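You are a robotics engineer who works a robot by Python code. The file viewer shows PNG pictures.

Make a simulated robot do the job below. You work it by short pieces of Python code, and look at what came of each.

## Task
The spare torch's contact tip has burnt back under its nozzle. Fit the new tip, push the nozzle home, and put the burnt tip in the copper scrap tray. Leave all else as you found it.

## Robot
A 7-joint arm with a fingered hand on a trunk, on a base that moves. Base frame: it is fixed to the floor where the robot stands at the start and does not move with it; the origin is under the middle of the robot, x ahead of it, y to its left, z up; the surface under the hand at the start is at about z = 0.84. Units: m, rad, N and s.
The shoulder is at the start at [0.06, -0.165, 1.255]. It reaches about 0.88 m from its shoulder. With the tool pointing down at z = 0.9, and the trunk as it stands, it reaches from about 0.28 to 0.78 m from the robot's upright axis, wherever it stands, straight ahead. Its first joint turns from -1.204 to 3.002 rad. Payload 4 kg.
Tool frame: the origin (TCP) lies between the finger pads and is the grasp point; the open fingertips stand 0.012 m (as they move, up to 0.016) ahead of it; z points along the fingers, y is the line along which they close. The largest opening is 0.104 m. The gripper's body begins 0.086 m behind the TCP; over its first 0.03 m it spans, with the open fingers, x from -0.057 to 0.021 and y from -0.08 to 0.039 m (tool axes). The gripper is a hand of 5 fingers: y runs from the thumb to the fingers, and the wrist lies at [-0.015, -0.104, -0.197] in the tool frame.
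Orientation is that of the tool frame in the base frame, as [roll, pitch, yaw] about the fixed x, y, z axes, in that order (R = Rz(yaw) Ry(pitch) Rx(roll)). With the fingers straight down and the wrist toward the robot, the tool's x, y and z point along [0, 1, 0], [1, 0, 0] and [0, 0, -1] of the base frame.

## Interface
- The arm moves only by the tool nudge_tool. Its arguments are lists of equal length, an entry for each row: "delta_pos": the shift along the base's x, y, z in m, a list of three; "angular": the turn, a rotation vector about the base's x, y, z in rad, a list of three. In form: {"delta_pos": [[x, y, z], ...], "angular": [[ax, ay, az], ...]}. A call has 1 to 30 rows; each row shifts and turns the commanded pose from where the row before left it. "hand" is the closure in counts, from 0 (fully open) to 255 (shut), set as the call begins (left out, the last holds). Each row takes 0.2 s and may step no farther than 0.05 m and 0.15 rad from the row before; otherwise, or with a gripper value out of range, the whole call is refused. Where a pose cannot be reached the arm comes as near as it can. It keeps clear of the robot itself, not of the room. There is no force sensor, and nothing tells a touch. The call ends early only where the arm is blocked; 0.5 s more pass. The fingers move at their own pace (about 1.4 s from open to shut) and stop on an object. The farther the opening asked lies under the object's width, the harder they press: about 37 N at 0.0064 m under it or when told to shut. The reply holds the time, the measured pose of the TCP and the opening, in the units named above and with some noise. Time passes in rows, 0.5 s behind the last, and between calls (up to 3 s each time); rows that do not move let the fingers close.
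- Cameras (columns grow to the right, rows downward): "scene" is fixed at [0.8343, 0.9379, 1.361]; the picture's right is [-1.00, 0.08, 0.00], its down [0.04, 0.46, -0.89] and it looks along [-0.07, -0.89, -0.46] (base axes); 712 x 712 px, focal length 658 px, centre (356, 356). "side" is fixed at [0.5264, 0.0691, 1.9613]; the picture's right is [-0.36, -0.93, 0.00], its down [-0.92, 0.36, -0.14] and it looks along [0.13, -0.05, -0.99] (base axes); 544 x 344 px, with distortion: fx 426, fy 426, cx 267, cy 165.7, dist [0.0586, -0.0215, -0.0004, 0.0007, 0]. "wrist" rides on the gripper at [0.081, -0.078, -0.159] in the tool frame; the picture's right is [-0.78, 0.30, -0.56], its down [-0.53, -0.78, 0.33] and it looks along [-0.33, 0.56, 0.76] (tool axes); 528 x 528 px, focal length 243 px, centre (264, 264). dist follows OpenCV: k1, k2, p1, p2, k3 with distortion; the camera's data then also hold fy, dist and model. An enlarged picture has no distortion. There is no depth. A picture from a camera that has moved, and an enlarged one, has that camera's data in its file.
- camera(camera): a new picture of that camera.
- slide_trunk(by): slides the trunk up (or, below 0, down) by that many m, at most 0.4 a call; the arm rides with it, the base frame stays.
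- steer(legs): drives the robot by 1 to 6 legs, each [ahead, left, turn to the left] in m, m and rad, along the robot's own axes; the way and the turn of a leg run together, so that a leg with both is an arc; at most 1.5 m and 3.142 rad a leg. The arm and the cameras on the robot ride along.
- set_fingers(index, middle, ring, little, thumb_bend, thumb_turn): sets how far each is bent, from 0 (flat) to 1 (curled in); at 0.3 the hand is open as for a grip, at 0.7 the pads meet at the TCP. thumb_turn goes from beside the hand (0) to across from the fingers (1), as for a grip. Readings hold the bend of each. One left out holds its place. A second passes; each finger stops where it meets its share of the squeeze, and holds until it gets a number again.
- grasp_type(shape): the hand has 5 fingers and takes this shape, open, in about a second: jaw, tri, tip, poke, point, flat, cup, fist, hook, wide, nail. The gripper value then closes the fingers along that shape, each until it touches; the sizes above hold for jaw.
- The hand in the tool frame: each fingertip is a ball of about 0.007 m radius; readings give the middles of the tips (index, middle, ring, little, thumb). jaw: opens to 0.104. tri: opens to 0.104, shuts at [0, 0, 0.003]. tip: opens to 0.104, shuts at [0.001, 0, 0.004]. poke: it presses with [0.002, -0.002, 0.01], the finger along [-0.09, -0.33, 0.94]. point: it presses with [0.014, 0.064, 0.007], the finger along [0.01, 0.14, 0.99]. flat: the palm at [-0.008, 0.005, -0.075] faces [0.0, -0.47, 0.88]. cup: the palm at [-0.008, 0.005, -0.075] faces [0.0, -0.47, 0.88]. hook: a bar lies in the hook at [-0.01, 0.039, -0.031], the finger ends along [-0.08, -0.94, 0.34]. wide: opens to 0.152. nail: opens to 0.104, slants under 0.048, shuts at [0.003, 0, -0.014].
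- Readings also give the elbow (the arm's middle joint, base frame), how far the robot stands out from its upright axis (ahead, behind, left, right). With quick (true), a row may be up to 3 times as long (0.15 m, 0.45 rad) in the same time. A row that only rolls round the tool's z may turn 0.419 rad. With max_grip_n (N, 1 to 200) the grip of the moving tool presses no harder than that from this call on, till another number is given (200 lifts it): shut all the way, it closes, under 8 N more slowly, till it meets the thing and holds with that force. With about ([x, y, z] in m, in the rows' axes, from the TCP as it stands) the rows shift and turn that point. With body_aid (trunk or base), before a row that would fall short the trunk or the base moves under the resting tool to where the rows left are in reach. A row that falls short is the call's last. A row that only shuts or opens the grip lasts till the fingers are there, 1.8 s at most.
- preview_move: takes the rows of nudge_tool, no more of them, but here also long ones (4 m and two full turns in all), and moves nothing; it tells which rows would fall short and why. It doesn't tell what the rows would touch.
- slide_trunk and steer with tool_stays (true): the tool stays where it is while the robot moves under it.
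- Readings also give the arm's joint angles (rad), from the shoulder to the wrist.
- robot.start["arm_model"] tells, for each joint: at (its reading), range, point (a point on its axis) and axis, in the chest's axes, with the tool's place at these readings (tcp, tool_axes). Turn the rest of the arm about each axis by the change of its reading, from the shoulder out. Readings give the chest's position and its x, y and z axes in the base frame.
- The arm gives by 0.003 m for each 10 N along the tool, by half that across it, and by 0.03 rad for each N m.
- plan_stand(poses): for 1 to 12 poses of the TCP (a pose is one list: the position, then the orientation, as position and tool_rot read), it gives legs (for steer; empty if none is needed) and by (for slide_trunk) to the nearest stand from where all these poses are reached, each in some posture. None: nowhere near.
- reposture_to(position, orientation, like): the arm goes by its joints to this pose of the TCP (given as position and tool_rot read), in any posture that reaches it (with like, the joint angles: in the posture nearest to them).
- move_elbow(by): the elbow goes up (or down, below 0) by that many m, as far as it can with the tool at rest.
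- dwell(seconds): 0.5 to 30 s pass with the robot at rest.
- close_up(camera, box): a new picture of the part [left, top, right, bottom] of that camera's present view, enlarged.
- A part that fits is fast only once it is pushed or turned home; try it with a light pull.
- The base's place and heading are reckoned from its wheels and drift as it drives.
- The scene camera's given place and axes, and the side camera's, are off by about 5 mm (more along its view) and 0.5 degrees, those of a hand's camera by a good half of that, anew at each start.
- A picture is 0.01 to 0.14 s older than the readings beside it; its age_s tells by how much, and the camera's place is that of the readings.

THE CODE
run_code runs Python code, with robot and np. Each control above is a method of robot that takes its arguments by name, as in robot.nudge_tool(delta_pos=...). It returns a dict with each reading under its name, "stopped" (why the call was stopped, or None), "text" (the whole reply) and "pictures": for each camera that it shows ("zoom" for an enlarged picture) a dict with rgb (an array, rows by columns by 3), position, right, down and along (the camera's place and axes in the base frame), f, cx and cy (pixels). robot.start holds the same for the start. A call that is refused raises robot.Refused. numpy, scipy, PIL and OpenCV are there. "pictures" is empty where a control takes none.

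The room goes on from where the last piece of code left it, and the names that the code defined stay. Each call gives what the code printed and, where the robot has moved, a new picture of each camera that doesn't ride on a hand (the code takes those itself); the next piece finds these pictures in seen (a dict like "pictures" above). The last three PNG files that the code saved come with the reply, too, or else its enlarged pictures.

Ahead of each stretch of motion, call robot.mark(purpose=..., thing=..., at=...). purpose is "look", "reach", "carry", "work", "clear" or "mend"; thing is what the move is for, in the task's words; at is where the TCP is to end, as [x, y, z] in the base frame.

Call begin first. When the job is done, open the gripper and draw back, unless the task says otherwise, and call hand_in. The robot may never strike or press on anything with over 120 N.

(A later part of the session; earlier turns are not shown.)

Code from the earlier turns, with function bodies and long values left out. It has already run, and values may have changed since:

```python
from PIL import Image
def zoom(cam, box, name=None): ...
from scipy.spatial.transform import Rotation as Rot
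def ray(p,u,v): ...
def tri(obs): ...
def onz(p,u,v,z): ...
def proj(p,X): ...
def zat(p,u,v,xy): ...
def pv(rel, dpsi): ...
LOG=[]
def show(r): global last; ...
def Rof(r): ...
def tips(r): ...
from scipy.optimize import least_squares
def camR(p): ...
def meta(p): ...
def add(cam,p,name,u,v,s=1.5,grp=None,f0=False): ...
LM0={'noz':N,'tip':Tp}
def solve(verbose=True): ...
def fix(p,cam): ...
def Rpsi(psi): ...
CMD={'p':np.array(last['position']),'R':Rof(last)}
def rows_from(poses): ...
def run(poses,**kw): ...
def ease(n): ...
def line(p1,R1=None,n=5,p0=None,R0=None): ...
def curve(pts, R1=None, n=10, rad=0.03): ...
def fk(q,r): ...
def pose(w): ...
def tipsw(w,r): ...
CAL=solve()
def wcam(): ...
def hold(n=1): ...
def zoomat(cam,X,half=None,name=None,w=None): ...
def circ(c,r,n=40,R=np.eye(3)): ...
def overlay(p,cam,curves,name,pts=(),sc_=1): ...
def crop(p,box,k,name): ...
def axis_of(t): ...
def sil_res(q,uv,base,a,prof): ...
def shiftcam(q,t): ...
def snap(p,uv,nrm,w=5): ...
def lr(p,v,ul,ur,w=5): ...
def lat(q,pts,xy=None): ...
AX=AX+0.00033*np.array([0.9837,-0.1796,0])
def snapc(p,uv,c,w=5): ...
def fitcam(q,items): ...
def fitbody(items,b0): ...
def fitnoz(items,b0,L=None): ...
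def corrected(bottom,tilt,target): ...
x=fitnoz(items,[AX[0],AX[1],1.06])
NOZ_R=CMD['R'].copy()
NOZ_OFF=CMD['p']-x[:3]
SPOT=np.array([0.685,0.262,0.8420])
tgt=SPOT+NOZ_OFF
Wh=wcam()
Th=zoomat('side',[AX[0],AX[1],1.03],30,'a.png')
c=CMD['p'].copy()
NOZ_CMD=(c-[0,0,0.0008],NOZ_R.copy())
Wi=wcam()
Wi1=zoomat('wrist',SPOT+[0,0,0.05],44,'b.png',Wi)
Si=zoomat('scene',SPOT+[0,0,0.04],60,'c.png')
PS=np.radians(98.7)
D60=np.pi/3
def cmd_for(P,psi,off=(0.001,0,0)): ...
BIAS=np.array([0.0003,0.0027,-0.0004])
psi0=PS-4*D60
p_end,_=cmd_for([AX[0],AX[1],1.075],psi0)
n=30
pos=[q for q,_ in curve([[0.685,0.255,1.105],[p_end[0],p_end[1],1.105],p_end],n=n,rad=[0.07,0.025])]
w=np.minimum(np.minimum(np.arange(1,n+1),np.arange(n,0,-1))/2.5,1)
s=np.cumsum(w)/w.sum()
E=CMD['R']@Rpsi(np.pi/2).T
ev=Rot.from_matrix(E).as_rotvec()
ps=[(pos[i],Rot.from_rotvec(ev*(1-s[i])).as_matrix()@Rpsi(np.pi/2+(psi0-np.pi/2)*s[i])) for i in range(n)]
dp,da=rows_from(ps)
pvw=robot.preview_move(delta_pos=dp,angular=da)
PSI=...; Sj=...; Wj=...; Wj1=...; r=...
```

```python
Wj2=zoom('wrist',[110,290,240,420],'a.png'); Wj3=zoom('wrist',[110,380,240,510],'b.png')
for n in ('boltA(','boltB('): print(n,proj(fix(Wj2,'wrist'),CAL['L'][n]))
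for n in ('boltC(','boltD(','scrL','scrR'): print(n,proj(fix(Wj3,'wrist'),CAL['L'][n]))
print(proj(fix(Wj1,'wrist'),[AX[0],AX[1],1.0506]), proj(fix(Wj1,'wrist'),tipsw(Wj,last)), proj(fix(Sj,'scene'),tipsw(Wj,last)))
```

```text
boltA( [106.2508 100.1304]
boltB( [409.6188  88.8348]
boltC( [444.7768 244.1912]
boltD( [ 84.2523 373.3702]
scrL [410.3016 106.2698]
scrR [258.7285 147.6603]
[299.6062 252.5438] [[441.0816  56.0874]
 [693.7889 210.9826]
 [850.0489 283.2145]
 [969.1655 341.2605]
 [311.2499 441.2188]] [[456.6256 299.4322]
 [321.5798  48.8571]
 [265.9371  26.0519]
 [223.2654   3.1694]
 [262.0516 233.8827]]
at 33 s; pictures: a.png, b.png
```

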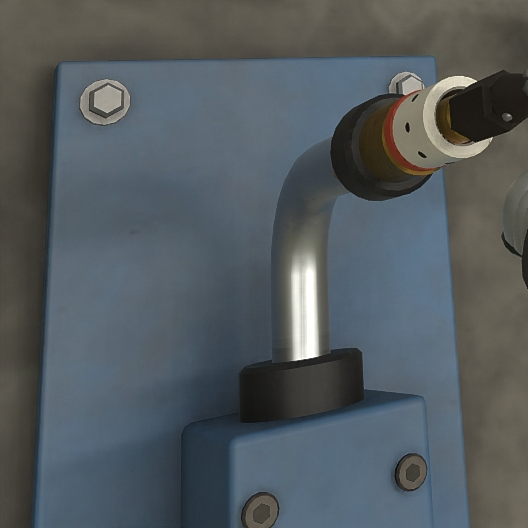

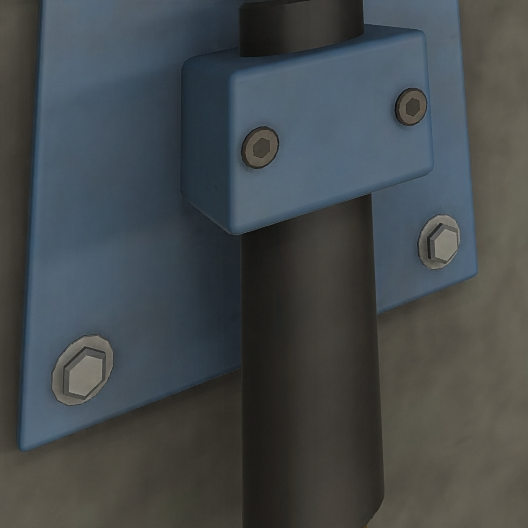

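```python
def den(w,r,cmd):
    # picture data with the place averaged over camera data, reading and command
    p,R=pose(w); pm=(p+np.array(r['position'])+2*(cmd+BIAS))/4
    q=meta(w); q['position']=np.array(w['position'])+pm-p; return q
cj=CMD['p'].copy(); rj=last
add('wrist',den(Wj2,rj,cj),'boltA(',108,99,1.5,'wj')
for n,u,v in [('boltC(',444.5,244),('boltD(',86,375),('scrL',412,106.5),('scrR',261,148)]: add('wrist',den(Wj3,rj,cj),n,u,v,1.5,'wj')
LM0['old']=np.array([AX[0],AX[1],1.0506]); LM0['noz2']=SPOT+[0,0,0.083]
add('wrist',den(Wj1,rj,cj),'old',291,257,2,'wj'); add('scene',Sj,'old',362.5,358,1.5); add('side',Th,'old',275,162,1.5)
add('wrist',den(Wj1,rj,cj),'noz2',488.5,135,1.5,'wj'); add('scene',Si,'noz2',370,189.5,1.5)
ri=LOG[-3]; print(ri['time_s'])
add('wrist',den(Wi1,ri,NOZ_CMD[0]+[0,0,0.0908]),'noz2',354,236,1.5,'wi')
tj=tipsw(den(Wj,rj,cj),rj)
add('scene',Sj,tj[0],459,305,4,'wj'); add('scene',Sj,tj[4],264,235,4,'wj'); add('wristself',den(Wj1,rj,cj),tj[0],441,52,5)
CAL=solve()
Sjf=fix(Sj,'scene')
for nm,v,a,b in [('hex',460,329,387),('holder',510,331,381),('brass',640,307,396),('collar',690,291,408)]: print(nm,lat(Sjf,lr(Sj,v,a,b,4)))
```

```text
25.3
cost 14.939080218398772 76
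scene [ 0.0013  0.0015  0.0083  0.0015 -0.007  -0.0071]
side [-0.0009  0.0009 -0.002  -0.0003 -0.0001 -0.0042]
wrist [-0.0013 -0.0009  0.0036  0.0013  0.0026  0.001 ]
drift [-0.0041 -0.0075 -0.0031]
blk fl [ 0.629  -0.0353  0.8651] [0.0006 0.0007 0.001 ]
blk fr [ 0.6001 -0.1091  0.8652] [0.0008 0.0009 0.0011]
blk nl [ 0.5826 -0.0171  0.8654] [0.0006 0.0007 0.001 ]
blk nr [ 0.5539 -0.0909  0.8655] [0.0008 0.0009 0.0011]
boltA( [0.6308 0.0773 0.8563] [0.0005 0.0005 0.0011]
boltB( [0.6708 0.1797 0.8552] [0.0005 0.0006 0.0011]
boltC( [0.838  0.1138 0.8563] [0.0007 0.0007 0.0012]
boltD( [0.7981 0.0116 0.8555] [0.0008 0.0007 0.0016]
noz [0.683  0.1155 1.0546] [0.0004 0.0004 0.0006]
noz2 [0.6846 0.2631 0.9245] [0.0005 0.0006 0.0008]
old [0.6829 0.1144 1.0498] [0.0004 0.0005 0.0006]
scrL [0.7748 0.1031 0.9147] [0.0006 0.0005 0.0009]
scrR [0.7588 0.0622 0.9148] [0.0006 0.0006 0.001 ]
tip [ 0.5915 -0.0629  0.8996] [0.0007 0.0008 0.0009]
hex ('lat -0.25 mm  dia 13.65  z 1.0253', array([ 0.9839, -0.1789]))
holder ('lat 0.02 mm  dia 12.37  z 1.0129', array([ 0.9839, -0.1789]))
brass ('lat -0.25 mm  dia 20.72  z 0.9798', array([ 0.9839, -0.1789]))
collar ('lat -0.31 mm  dia 27.65  z 0.9669', array([ 0.9839, -0.1789]))
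at 33 s; pictures: none, as the robot has not moved
```

```python
AX=np.array([0.6832,0.1151,0]); OFF=np.array([0.0003,-0.0003,0])
BIAS=np.array([0.0003,0.0026,0.0])
p1,R1=cmd_for([AX[0],AX[1],1.0315],PSI,OFF)
r=run(line(p1,R1,n=5),hand=185); print(r['fingertips'])
Wk=wcam()
def hexc(c,ang,z0,z1,R=0.00693):
    t=ang+np.arange(7)*np.pi/3; A=np.c_[c[0]+R*np.cos(t),c[1]+R*np.sin(t),0*t]
    return [A+[0,0,z0],A+[0,0,z1]]
def look(names=('b.png','c.png'),z=1.03):
    w=wcam(); a=zoomat('wrist',[AX[0],AX[1],z],44,names[0],w); b=zoomat('scene',[AX[0],AX[1],z],60,names[1]); return w,a,b
Wk,Wk1,Sk=look()
overlay(den(Wk1,last,CMD['p']),'wrist',hexc(AX,np.radians(-21.3),1.018,1.035)+[circ(AX+[0,0,1.0128],0.0097)],'a.png',tipsw(den(Wk,last,CMD['p']),last)[[0,4]])
```

```text
{'time_s': 34.1, 'position': [0.6829, 0.116, 1.0296], 'tool_rot': [3.131, 0.004, -2.461], 'width': 0.0288, 'stopped': None}
   meas-cmd [-0.      0.0031 -0.0019] [0.0108 0.0035 0.0052]
[[0.0004, 0.0228, 0.0039], [-0.0093, -0.0043, -0.0472], [-0.025, -0.0063, -0.0551], [-0.0358, -0.0087, -0.0618], [-0.0003, -0.022, 0.0033]]
   campose [0.6838 0.1151 1.0284] -cmd [ 0.0008  0.0022 -0.0031] rot err [0.0049 0.0018 0.006 ]
   campose [0.6838 0.1151 1.0284] -cmd [ 0.0008  0.0022 -0.0031] rot err [0.0049 0.0018 0.006 ]
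Traceback (most recent call last):
  File "code36", line 13, in <module>
    overlay(den(Wk1,last,CMD['p']),'wrist',hexc(AX,np.radians(-21.3),1.018,1.035)+[circ(AX+[0,0,1.0128],0.0097)],'a.png',tipsw(den(Wk,last,CMD['p']),last)[[0,4]])
    ~~~~~~~^^^^^^^^^^^^^^^^^^^^^^^^^^^^^^^^^^^^^^^^^^^^^^^^^^^^^^^^^^^^^^^^^^^^^^^^^^^^^^^^^^^^^^^^^^^^^^^^^^^^^^^^^^^^^^^^^^^^^^^^^^^^^^^^^^^^^^^^^^^^^^^^^^^^^^^
  File "code20", line 8, in overlay
    im=cv2.resize(p['rgb'],None,fx=sc_,fy=sc_,interpolation=cv2.INTER_CUBIC).copy(); q=fix(p,cam) if cam else p
                  ~^^^^^^^
KeyError: 'rgb'
at 34 s; pictures: scene, side, b.png, c.png
```

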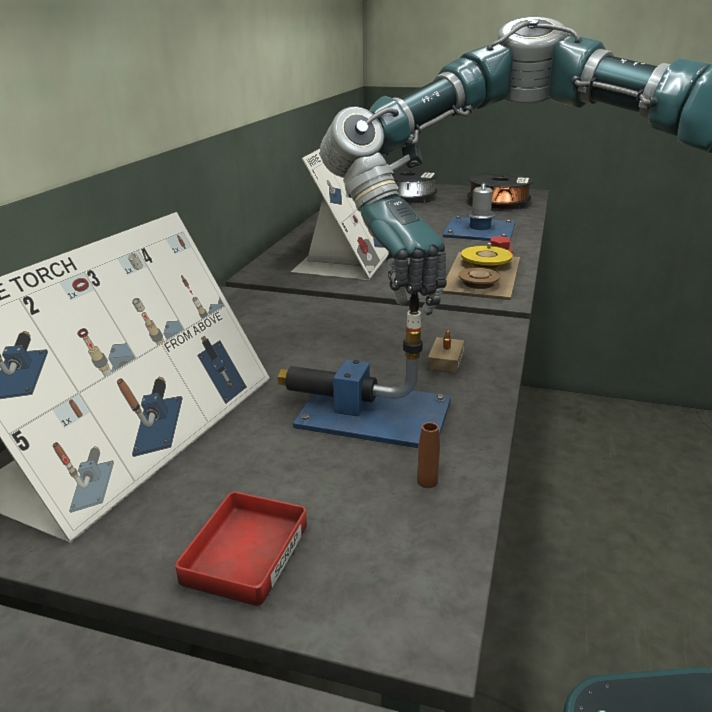

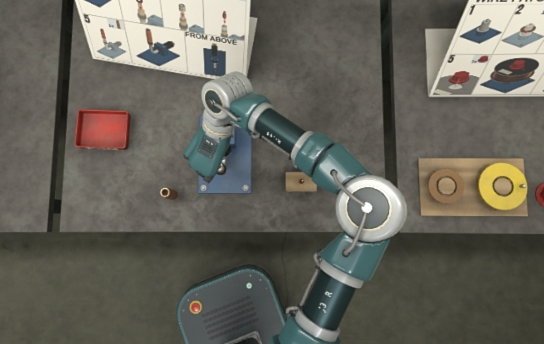

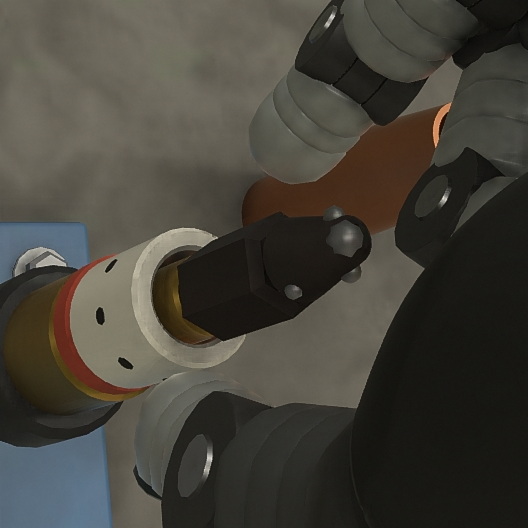

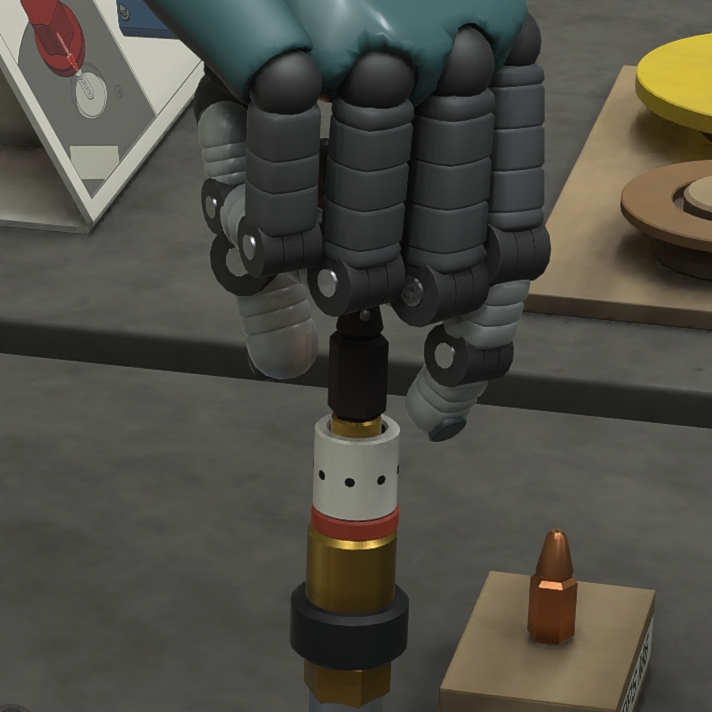

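```python
def den(w,r,cmd):
    p,R=pose(w); pm=(p+np.array(r['position'])+2*(cmd+BIAS))/4
    q=dict(w); q['position']=np.array(w['position'])+pm-p; return q
def handfrom(w1,s1,wobs,sobs):
    # hand shift that fits: static points in the wrist view, fingertips in the scene view
    p,R=pose(w1); q=fix(w1,'wrist'); sf=fix(s1,'scene')
    def f(t):
        o=[(proj(shiftcam(q,t),X)-np.array(uv))/2 for X,uv in wobs]+[(proj(sf,p+t+R@np.array(ft))-np.array(uv))/4 for ft,uv in sobs]
        return np.r_[np.concatenate(o),t/0.002]
    s=least_squares(f,np.zeros(3),x_scale=0.001); return p+s.x,R,s.x,s.fun
ft=np.array(last['fingertips'])
p,R,t,fun=handfrom(Wk1,Sk,[(CAL['L']['old'],(345,238))],[(ft[0],(436,407)),(ft[4],(283,345))])
print(p,t,fun); print('hex in tool',R.T@(AX+[0,0,1.0265]-p))
overlay(shiftcam(fix(Wk1,'wrist'),t),None,hexc(AX,np.radians(-21.3),1.018,1.035)+[circ(AX+[0,0,1.0128],0.0097)],'a.png',(p+ft@R.T)[[0,4]])
```

```text
[0.6835 0.116  1.0296] [-0.0003  0.0009  0.0012] [ 0.0448 -0.0876 -0.3205 -0.8978  0.4963  1.0184 -0.1633  0.448   0.5846]
hex in tool [ 0.0008 -0.0005  0.0031]
at 34 s; pictures: a.png
```

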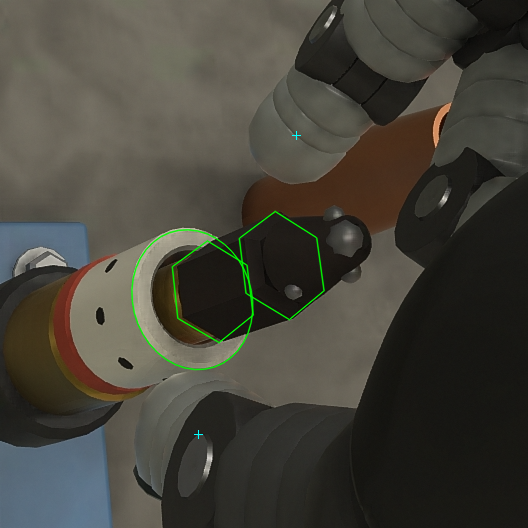

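```python
def turn(dpsi,dz=0.0,step=0.145,dxy=(0,0)):
    global PSI
    n=int(np.ceil(abs(dpsi)/step+1.2)); w=np.minimum(np.minimum(np.arange(1,n+1),np.arange(n,0,-1))/2.0,1); s=np.cumsum(w)/w.sum()
    c=CMD['p']+CMD['R']@OFF; R0=CMD['R']; ps=[]
    for k in s:
        R=Rot.from_rotvec([0,0,dpsi*k]).as_matrix()@R0; ps.append((c+np.array([dxy[0],dxy[1],dz])*k-R@OFF,R))
    PSI+=dpsi; return ps
robot.mark(purpose='work',thing='burnt contact tip: unscrew it',at=[0.6832,0.1151,1.031])
r=run(hold(1),hand=255); print(r['fingertips'],r['bend'])
Wl,Wl1,Sl=look(('a.png',None))
r=run(turn(2*D60,0.0005)); print(r['fingertips'],r['bend'])
Wm,Wm1,Sm=look()
```

```text
{'time_s': 35.9, 'position': [0.68, 0.1142, 1.0284], 'tool_rot': [3.132, -0.004, -2.46], 'width': 0.006, 'stopped': None}
   meas-cmd [-0.0029  0.0013 -0.0031] [0.005  0.0091 0.0061]
[[0.0018, 0.0082, 0.0036], [-0.0088, -0.0031, -0.0538], [-0.0244, -0.0072, -0.062], [-0.0364, -0.0083, -0.0667], [0.0015, -0.0078, 0.0013]] [0.69, 0.97, 0.99, 1.0, 0.66, 1.0]
   campose [0.6807 0.1133 1.0283] -cmd [-0.0023  0.0004 -0.0032] rot err [0.0053 0.0069 0.0043]
{'time_s': 39.5, 'position': [0.6803, 0.1102, 1.0301], 'tool_rot': [3.139, 0.006, -0.377], 'width': 0.0044, 'stopped': None}
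   meas-cmd [-0.0022 -0.0021 -0.0019] [-0.0002  0.0065 -0.0052]
[[0.0026, 0.0039, 0.0018], [-0.0095, -0.0018, -0.0582], [-0.0252, -0.0052, -0.0653], [-0.0369, -0.0064, -0.0706], [0.0114, 0.0136, -0.007]] [0.71, 1.0, 1.0, 1.0, 0.79, 0.97]
   campose [0.6815 0.1102 1.0306] -cmd [-0.001  -0.0021 -0.0014] rot err [ 0.0008  0.0061 -0.0048]
at 39 s; pictures: scene, side, a.png, b.png, c.png
```

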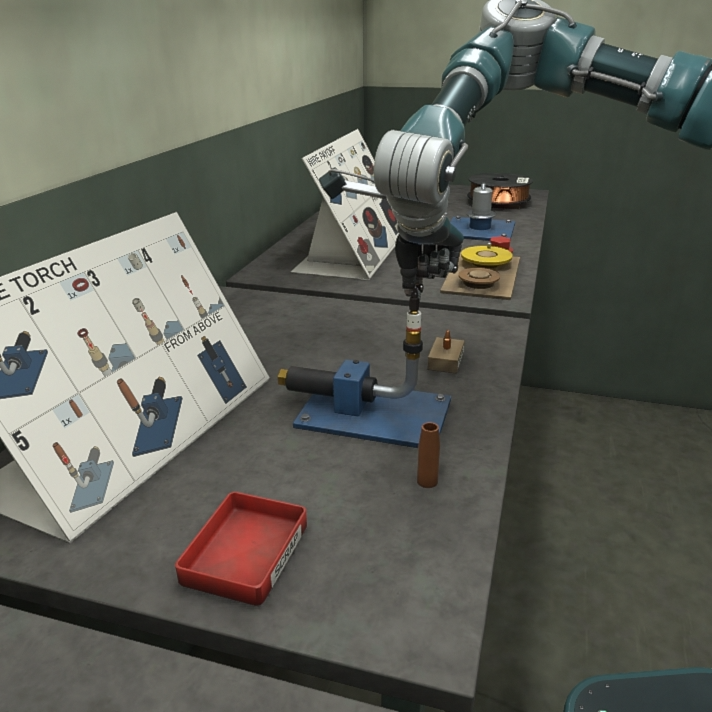

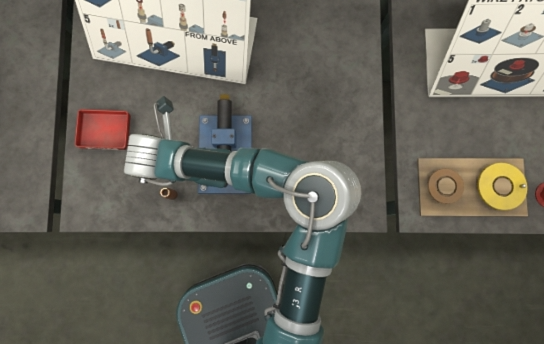

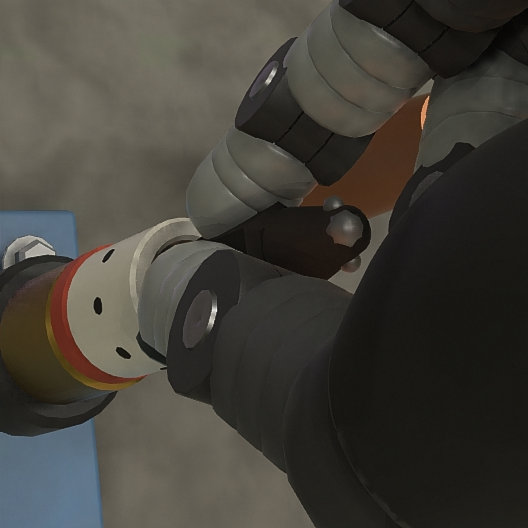

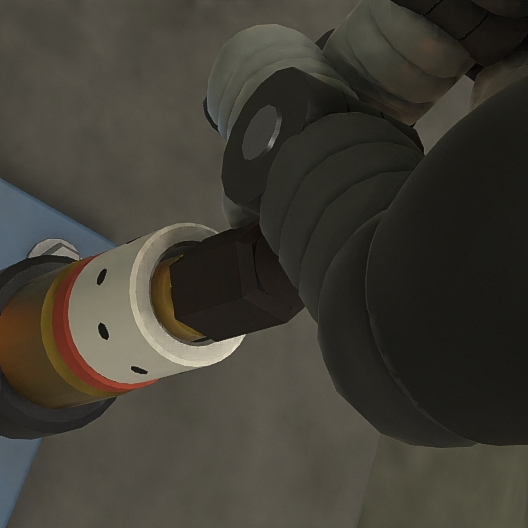

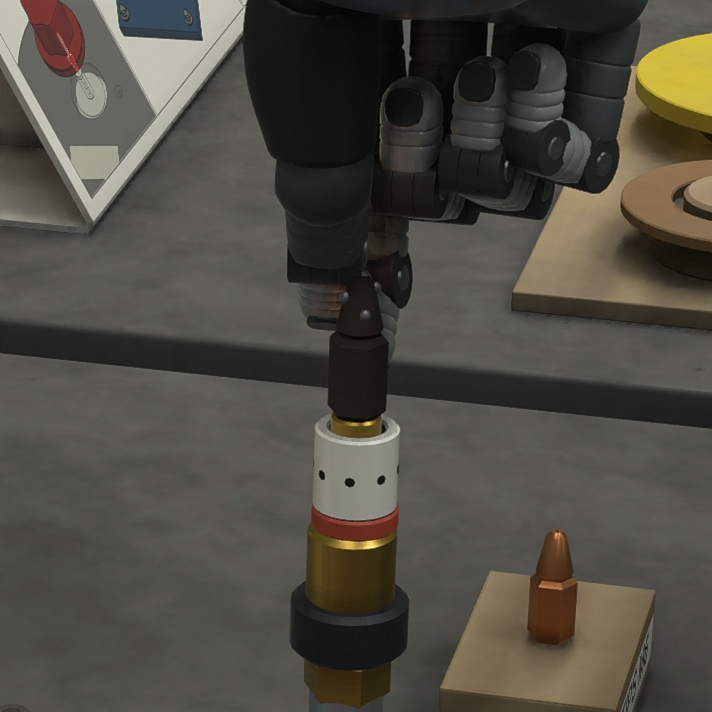

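```python
robot.mark(purpose='mend',thing='burnt contact tip: grip it with three fingers',at=[0.6832,0.1151,1.031])
c=CMD['p'].copy()
r=run(hold(3)+line(c+[0,0,0.04],n=4),hand=150); print(r['fingertips'])
r=show(robot.grasp_type(shape='tri')); print(r['fingertips'])
Wn,Wn1,Sn=look(z=1.045)
```

```text
{'time_s': 41.9, 'position': [0.6825, 0.1151, 1.0708], 'tool_rot': [3.142, 0.001, -0.371], 'width': 0.0444, 'stopped': None}
   meas-cmd [-0.      0.0028 -0.0012] [0.0007 0.0008 0.0008]
[[0.0, 0.0283, 0.0041], [-0.008, -0.0031, -0.0476], [-0.0244, -0.0072, -0.0557], [-0.0364, -0.0085, -0.0621], [0.0001, -0.0296, 0.0035]]
{'time_s': 42.8, 'position': [0.6826, 0.1152, 1.0707], 'tool_rot': [3.142, 0.001, -0.371], 'width': 0.1029, 'stopped': None}
[[0.0092, 0.059, 0.0029], [-0.009, 0.0557, 0.0039], [-0.0244, -0.0072, -0.0557], [-0.0364, -0.0085, -0.0621], [-0.0004, -0.0582, 0.0021]]
   campose [0.6818 0.1154 1.0689] -cmd [-0.0008  0.003  -0.0031] rot err [ 0.0052  0.0003 -0.    ]
at 43 s; pictures: scene, side, b.png, c.png
```

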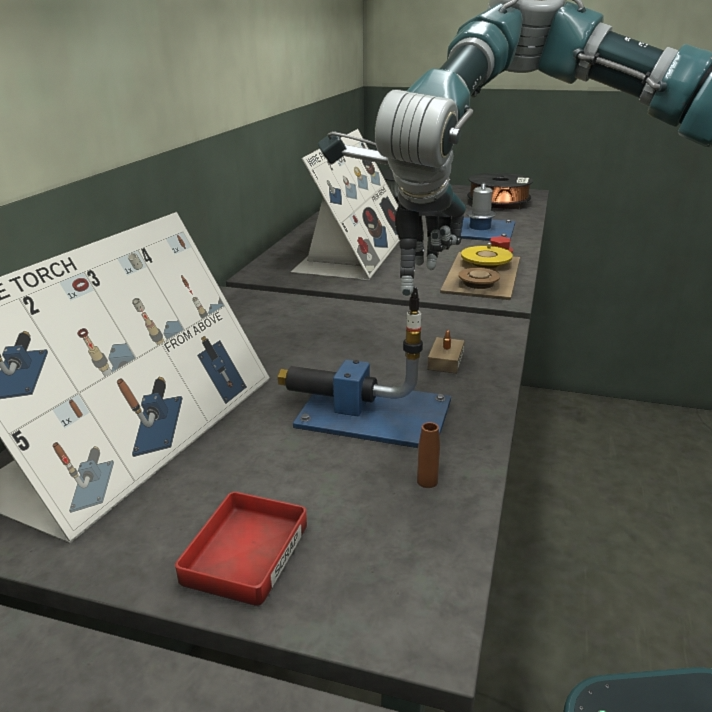

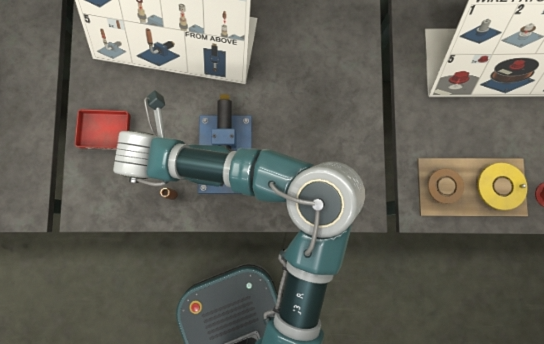

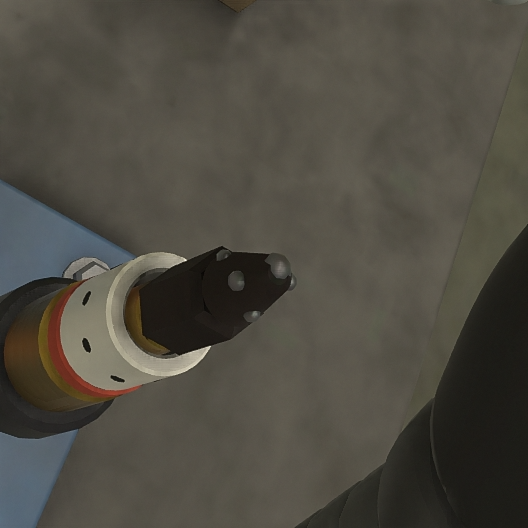

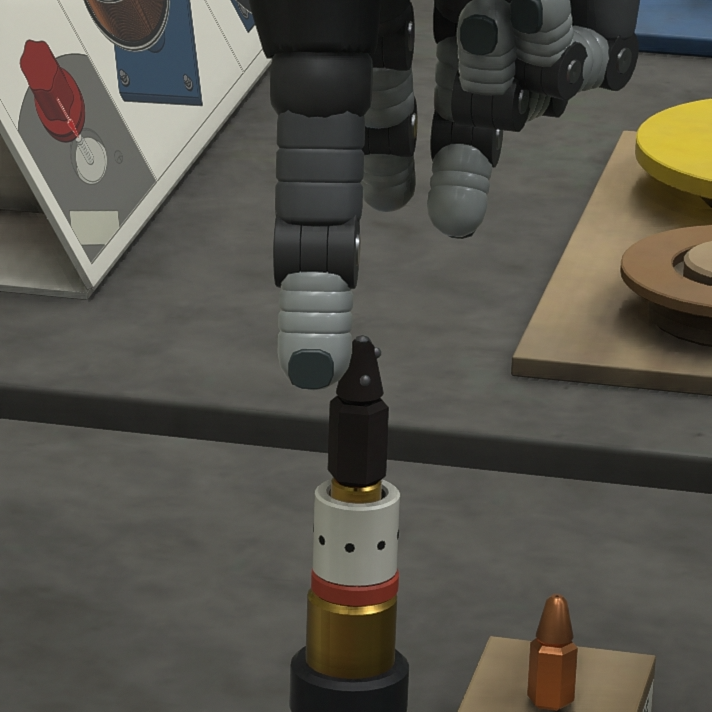

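```python
OFF=np.array([0.0,-0.0003,0]); BIAS=np.array([0.0001,0.0027,-0.0012])
p1,R1=cmd_for([AX[0],AX[1],1.0310],PSI,OFF)
r=run(line(p1,R1,n=6),hand=195); print(r['fingertips'])
Wo,Wo1,So=look()
ft=np.array(last['fingertips'])
print(proj(fix(So,'scene'),tipsw(den(Wo,last,CMD['p']),last)), proj(fix(den(Wo1,last,CMD['p']),'wrist'),CAL['L']['old']))
```

```text
{'time_s': 44.5, 'position': [0.6829, 0.1145, 1.0316], 'tool_rot': [3.142, -0.001, -0.371], 'width': 0.0256, 'stopped': None}
   meas-cmd [-0.0001  0.0024 -0.0006] [ 0.     -0.0011  0.0008]
[[0.008, 0.0175, 0.0041], [-0.0092, 0.0181, 0.0027], [-0.024, -0.0073, -0.0549], [-0.0358, -0.0074, -0.062], [0.001, -0.0198, 0.0031]]
   campose [0.683  0.1144 1.0312] -cmd [-0.      0.0022 -0.001 ] rot err [ 0.002  -0.0003  0.0011]
[[339.7892 337.3572]
 [413.3743 338.137 ]
 [468.4972 141.5186]
 [523.7894 115.1317]
 [336.0494 396.59  ]] [354.791  227.9817]
at 45 s; pictures: scene, side, b.png, c.png
```

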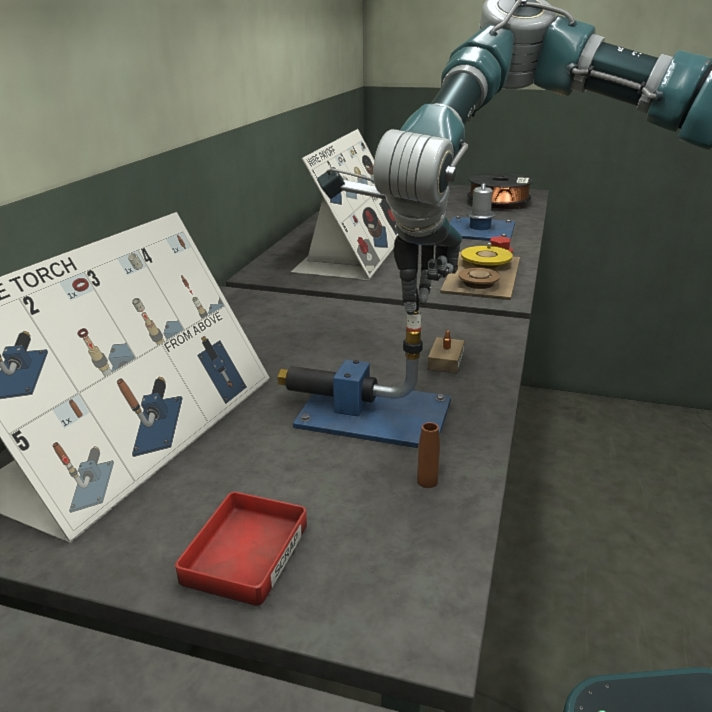

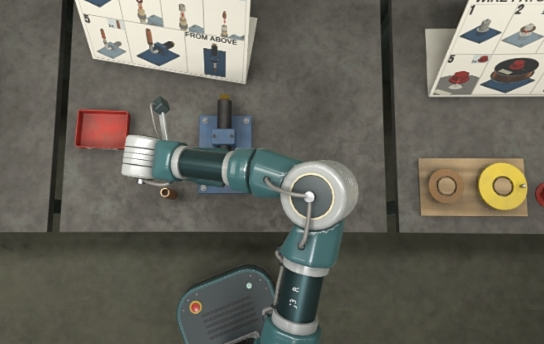

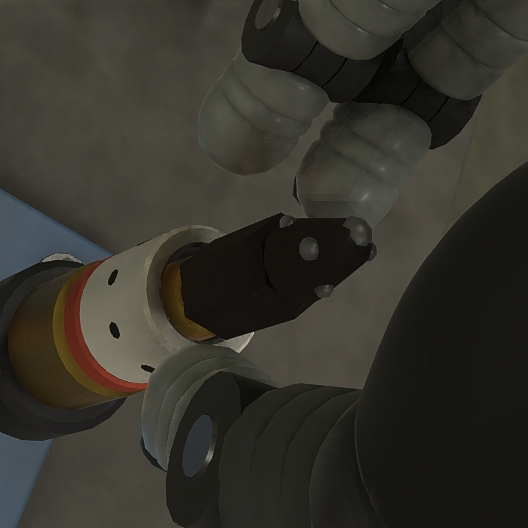

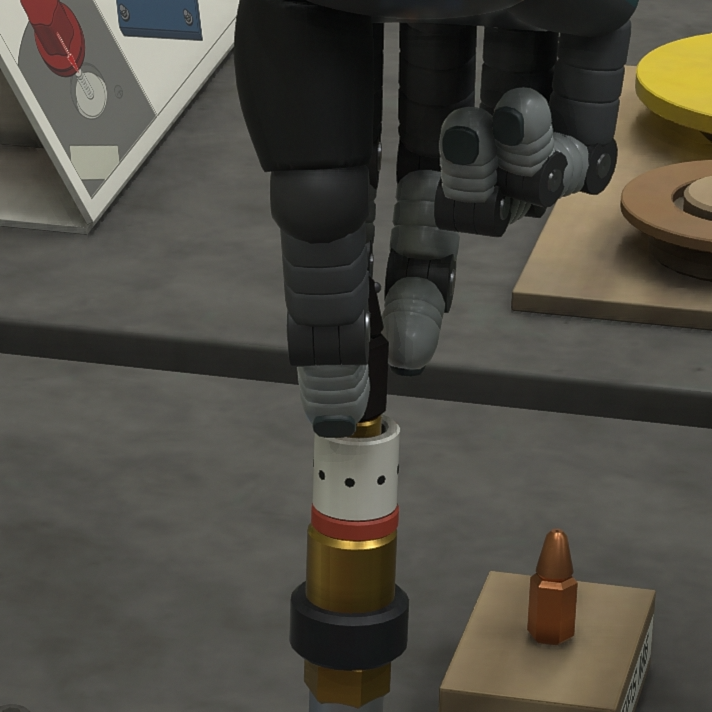

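```python
r=run(hold(1),hand=255,max_grip_n=18); print(r['fingertips'],r['bend'])
Wp,Wp1,Sp=look()
```

```text
{'time_s': 46.3, 'position': [0.6827, 0.1144, 1.0311], 'tool_rot': [3.14, 0.001, -0.371], 'width': 0.0054, 'stopped': None}
   meas-cmd [-0.0003  0.0023 -0.0011] [-0.0011  0.0015  0.0008]
[[0.0091, 0.0049, 0.0038], [-0.008, 0.0073, 0.0029], [-0.0249, -0.0065, -0.0612], [-0.0359, -0.0079, -0.0675], [0.001, -0.0129, 0.0018]] [0.71, 0.7, 0.99, 1.0, 0.64, 1.0]
   campose [0.6834 0.1141 1.0313] -cmd [ 0.0004  0.002  -0.0009] rot err [0.0027 0.0002 0.0009]
at 46 s; pictures: scene, side, b.png, c.png
```

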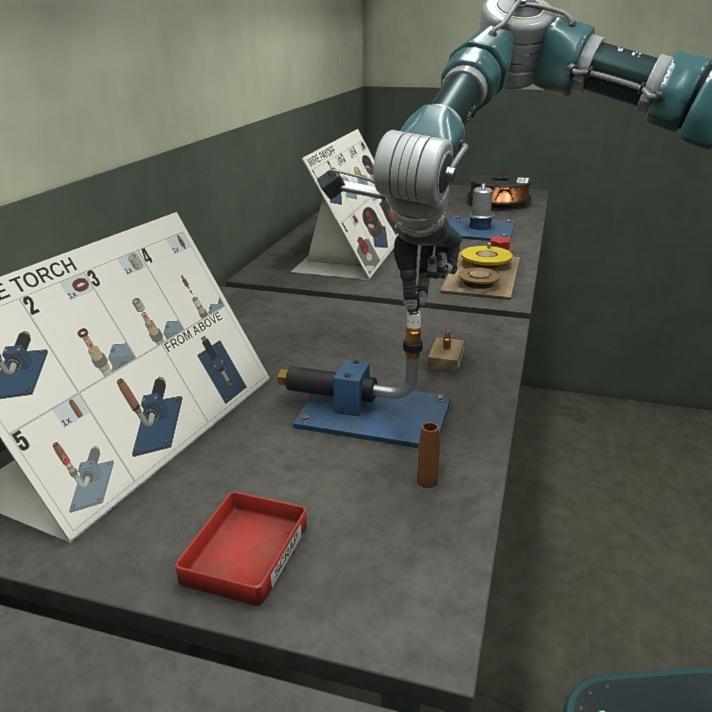

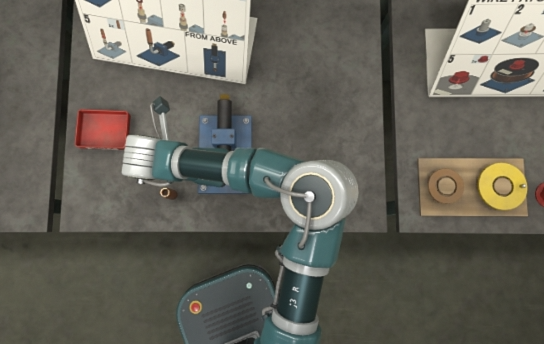

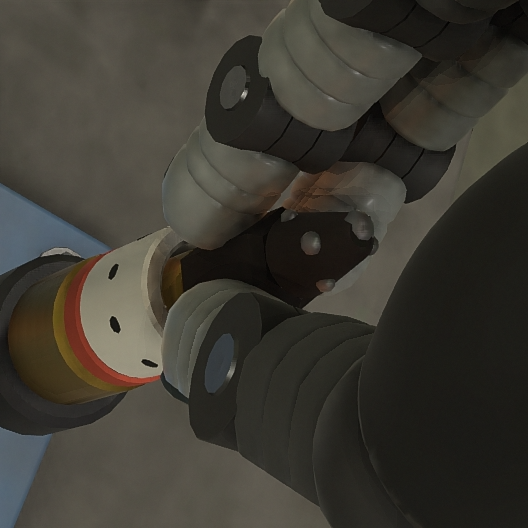

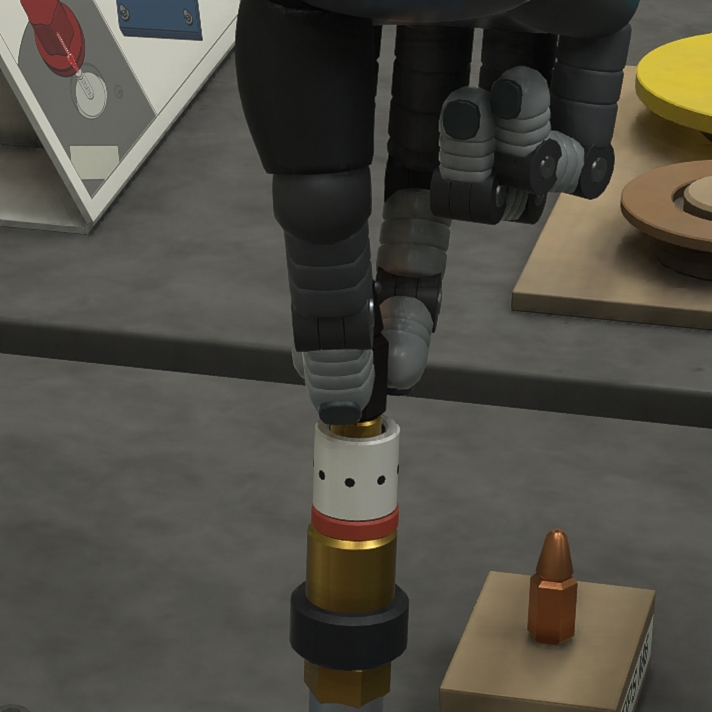

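```python
robot.mark(purpose='work',thing='burnt contact tip: unscrew it',at=[0.6832,0.1151,1.032])
OFF=np.array([0.0,-0.0008,0])
r=run(turn(2*D60,0.0005)); print(r['fingertips'],r['bend'])
Wq,Wq1,Sq=look()
crop(Sq,[270,270,450,450],4,'a.png')
```

```text
{'time_s': 50.0, 'position': [0.6836, 0.116, 1.0318], 'tool_rot': [3.137, -0.002, 1.726], 'width': 0.0054, 'stopped': None}
   meas-cmd [-0.0005  0.003  -0.0009] [ 0.0027 -0.0042  0.0034]
[[0.0091, 0.0049, 0.0038], [-0.0092, 0.0061, 0.0034], [-0.0247, -0.004, -0.0658], [-0.0369, -0.0063, -0.0709], [-0.0018, -0.0125, 0.0021]] [0.71, 0.71, 1.0, 1.0, 0.64, 1.0]
   campose [0.6835 0.1158 1.0317] -cmd [-0.0005  0.0028 -0.001 ] rot err [ 0.002  -0.0017  0.0045]
at 50 s; pictures: scene, side, b.png, c.png, a.png
```

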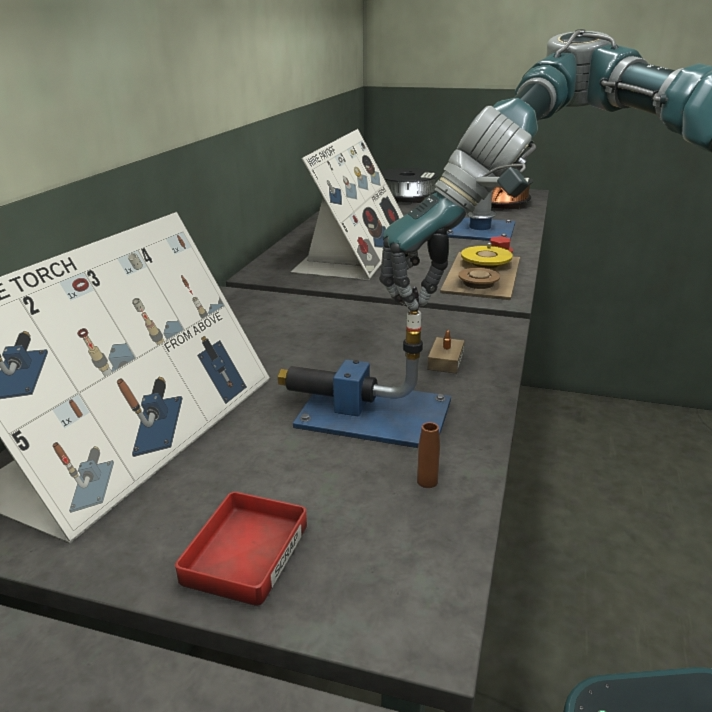

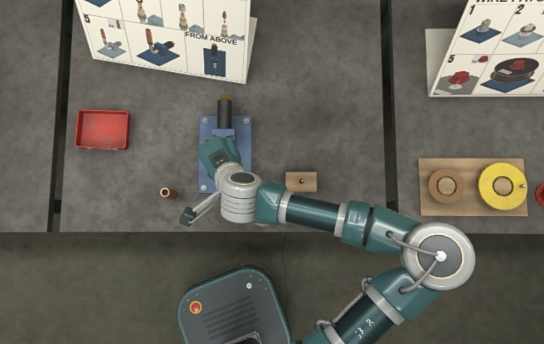

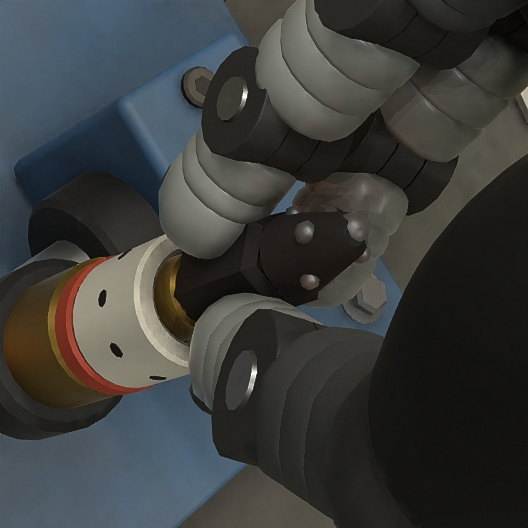

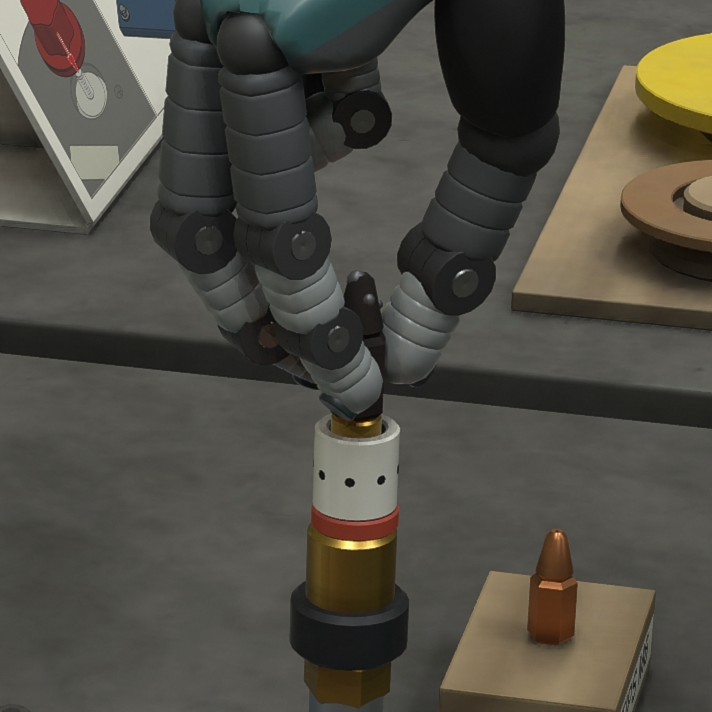

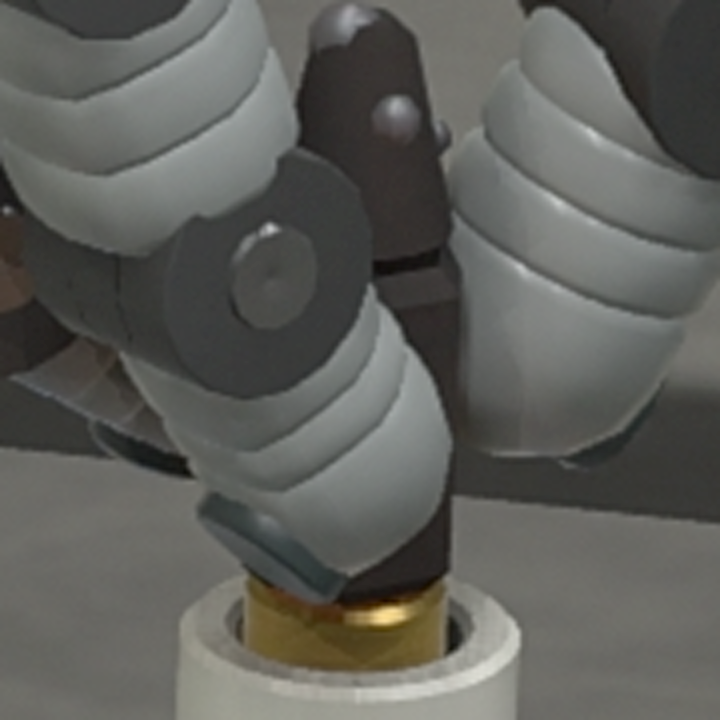

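```python
def anchored(w,uvtop):
    q=fix(w,'wrist'); o,d=ray(q,*uvtop); X=CAL['L']['old']; return shiftcam(q,(X-o)-((X-o)@d)*d)
qj=anchored(Wj1,(291,257)); qn=anchored(Wn1,(278,267)); Sjf=fix(Sj,'scene')
BL={'A':tri([(Sjf,345,381),(qn,236,281),(qj,297,285)]),'B':tri([(Sjf,365,397),(qn,253,317)]),'C':tri([(Sjf,377,370),(qn,293,283),(qj,283,234)]),'D':tri([(qn,223,255),(qj,251,299)])}
BL['T']=(CAL['L']['old'],0)
for k,(X,e) in BL.items(): d=X-AX; print(k,e,'r %.1f az %.0f z %.4f'%(np.hypot(*d[:2])*1e3,np.degrees(np.arctan2(d[1],d[0])),d[2]))
def tipstate(s1,sobs,w1,wobs,a0):
    sf=fix(s1,'scene'); q=fix(w1,'wrist')
    def f(x):
        Rz=Rot.from_rotvec([0,0,x[0]]).as_matrix(); P=lambda k:AX+Rz@(BL[k][0]-AX)+[x[5],x[6],x[1]]
        o=[(proj(sf,P(k))-np.array(uv))/1.5 for k,uv in sobs.items()]+[(proj(shiftcam(q,x[2:5]),P(k))-np.array(uv))/2 for k,uv in wobs.items()]
        return np.r_[np.concatenate(o),x[2:5]/0.0015,x[5:7]/0.0005]
    s=least_squares(f,[a0,0,0,0,0,0,0],x_scale=[.1]+[.001]*6); print('turn %.1f deg rise %.2f mm'%(np.degrees(s.x[0]),s.x[1]*1e3),s.x[5:],np.round(s.fun,1)); return s.x
st=tipstate(Sq,{'A':(369,299),'B':(380,303),'T':(356,276)},Wq1,{'A':(304,232),'B':(309,282),'T':(358,229),'D':(291,212)},1.8)
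```

```text
A [0.0001, 0.0001, 0.0001] r 3.9 az 15 z 1.0452
B [0.0001, 0.0001] r 5.2 az 94 z 1.0428
C [0.0003, 0.0003, 0.0001] r 3.8 az 166 z 1.0476
D [0.0001, 0.0001] r 4.9 az -51 z 1.0398
T 0 r 0.8 az -116 z 1.0498
turn 100.7 deg rise 0.10 mm [0.0003 0.    ] [ 0.2  0.9 -0.1 -0.6  0.4 -0.3 -0.4  0.5  0.3  0.2 -1.4 -0.6  1.5 -0.1  0.2 -0.4 -0.1  0.6  0. ]
at 50 s; pictures: none, as the robot has not moved
```

```python
OFF=np.array([0.0,0.0,0]); BIAS=np.array([-0.0001,0.0027,-0.0010])
def roll(dpsi,step,p=None,ramp=2.0):
    global PSI
    p=CMD['p'].copy() if p is None else p
    n=int(np.ceil(abs(dpsi)/step+ramp-1)); w=np.minimum(np.minimum(np.arange(1,n+1),np.arange(n,0,-1))/ramp,1); s=np.cumsum(w)/w.sum()
    ps=[(p.copy(),Rpsi(PSI+dpsi*k)) for k in s]; PSI+=dpsi; return ps
def onaxis(z): return np.array([AX[0],AX[1],z])-BIAS
TURNED=100.7
robot.mark(purpose='reach',thing='burnt contact tip: wind back for the next turn',at=[0.6832,0.1151,1.031])
p=onaxis(1.0313); ps=line(p,n=1); ps+=roll(np.radians(-160.6)-PSI,0.30,p)
r=run(ps,hand=168); print(r['fingertips'],r['joint angles'])
Wr,Wr1,Sr=look()
```

```text
{'time_s': 54.0, 'position': [0.6826, 0.1164, 1.0309], 'tool_rot': [3.139, -0.005, -2.807], 'width': 0.0376, 'stopped': None}
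   meas-cmd [-0.0007  0.004  -0.0014] [ 0.0008  0.0056 -0.004 ]
[[0.0083, 0.0251, 0.0023], [-0.0091, 0.0249, 0.0033], [-0.0248, -0.0075, -0.0545], [-0.0367, -0.0075, -0.0625], [0.0001, -0.0258, 0.0025]] [1.881, 0.983, -2.084, 1.595, -0.731, 1.25, 1.583]
   campose [0.684  0.1156 1.0316] -cmd [ 0.0007  0.0032 -0.0007] rot err [-0.0007  0.0052 -0.0042]
at 54 s; pictures: scene, side, b.png, c.png
```

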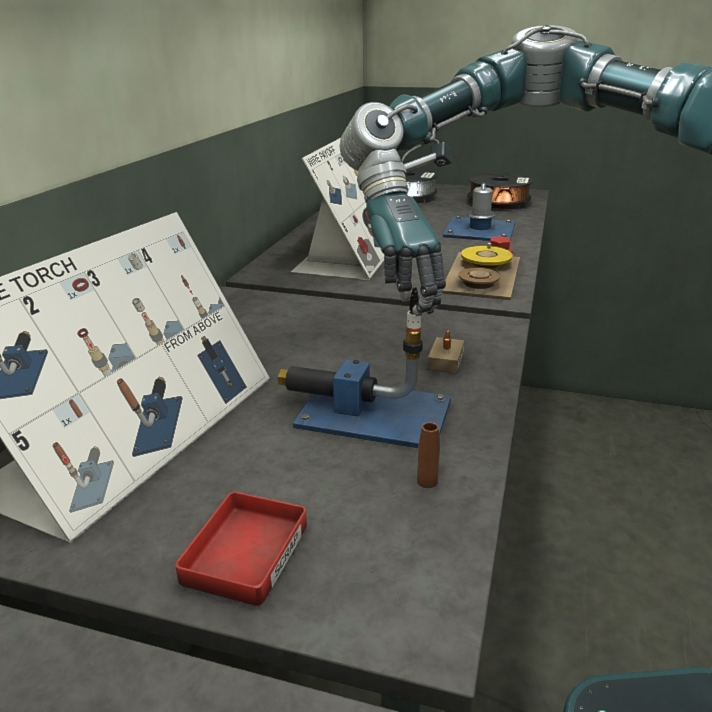

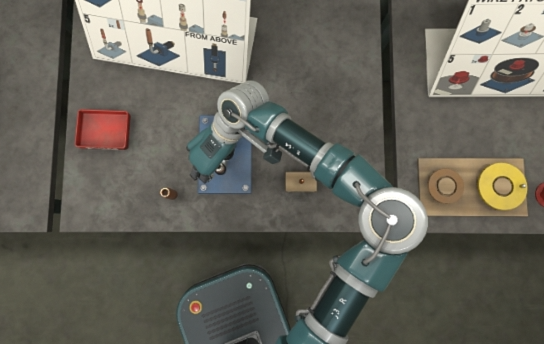

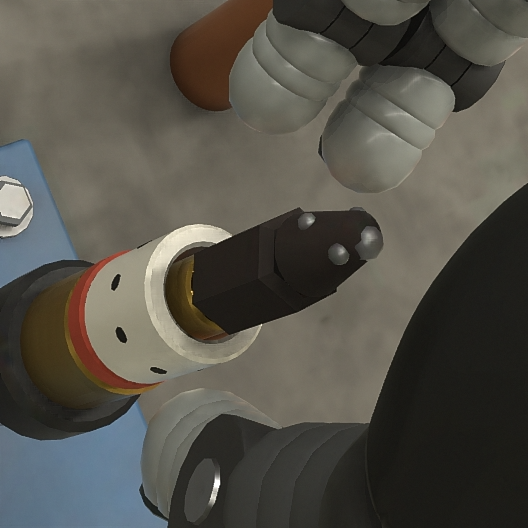

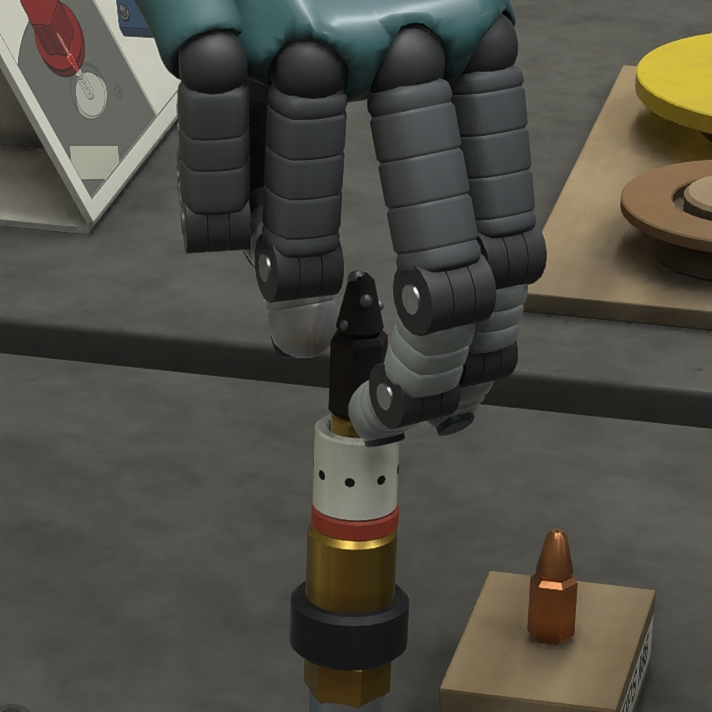

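```python
def inhand(w1,st):
    p,R=pose(w1); print('hex in tool',R.T@(AX+[st[5],st[6],1.0265+st[1]]-(p+st[2:5])), 'tcp',p+st[2:5])
st=tipstate(Sr,{'A':(366,300),'B':(381,305),'D':(344,324),'T':(357,275)},Wr1,{'C':(339,253),'B':(306,220),'T':(371,240)},1.8); inhand(Wr1,st)
st=tipstate(So,{'C':(377,287)},Wo1,{'A':(309,248),'B':(323,291),'T':(357.5,230.5),'D':(286,220)},0); inhand(Wo1,st)
ft=np.array(last['fingertips'])
print(proj(fix(Sr,'scene'),tipsw(den(Wr,last,CMD['p']),last)))
```

```text
turn 91.7 deg rise 0.05 mm [0.0003 0.0001] [ 0.5  0.7 -0.1 -0.9  0.2 -0.3 -0.3  0.4 -0.6  0.5  0.5 -0.6 -0.   0.1 -0.4 -0.4 -0.4  0.7  0.1]
hex in tool [-0.0003  0.0001  0.0044] tcp [0.6833 0.115  1.0309]
turn -0.2 deg rise -0.20 mm [0.0001 0.    ] [ 0.2 -0.1 -1.   0.1  0.5 -0.5 -0.3  0.2  0.7  0.1  0.2 -0.1 -0.3  0.3  0. ]
hex in tool [-0.0002 -0.0009  0.0044] tcp [0.6832 0.1142 1.0307]
[[445.0505 395.1886]
 [376.0931 412.3746]
 [250.3573 131.0418]
 [202.4907 104.0874]
 [305.3786 325.0391]]
at 54 s; pictures: none, as the robot has not moved
```

```python
robot.mark(purpose='work',thing='burnt contact tip: unscrew it',at=[0.6832,0.1151,1.033])
r=run(hold(1),hand=255,max_grip_n=16); print(r['fingertips'])
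p=onaxis(1.0328); ps=line(p,n=1); ps+=roll(np.radians(105)-PSI,0.168,p); print(len(ps))
r=run(ps); print(r['fingertips'],r['joint angles'])
Ws,Ws1,Ss=look()
crop(Ss,[270,270,450,450],4,'a.png')
```

```text
{'time_s': 56.2, 'position': [0.6829, 0.1165, 1.0309], 'tool_rot': [3.139, -0.004, -2.8], 'width': 0.0069, 'stopped': None}
   meas-cmd [-0.0004  0.0041 -0.0014] [0.0011 0.0046 0.003 ]
[[0.0089, 0.0088, 0.0045], [-0.0087, 0.0084, 0.0042], [-0.025, -0.0073, -0.0565], [-0.0367, -0.0075, -0.0625], [-0.0001, -0.0131, 0.004]]
30
{'time_s': 62.7, 'position': [0.6817, 0.1153, 1.0336], 'tool_rot': [3.141, 0.009, 1.845], 'width': 0.0049, 'stopped': None}
   meas-cmd [-0.0016  0.0029 -0.0002] [-0.0085 -0.003   0.0124]
[[0.0087, 0.0073, 0.003], [-0.01, 0.0055, 0.0027], [-0.0249, -0.0038, -0.0654], [-0.0374, -0.0062, -0.0701], [0.0002, -0.0098, 0.0028]] [1.948, 1.237, -2.108, 2.203, -2.082, 0.888, -2.26]
   campose [0.682  0.1156 1.0323] -cmd [-0.0013  0.0032 -0.0015] rot err [-0.0105  0.0007  0.0081]
at 63 s; pictures: scene, side, b.png, c.png, a.png
```

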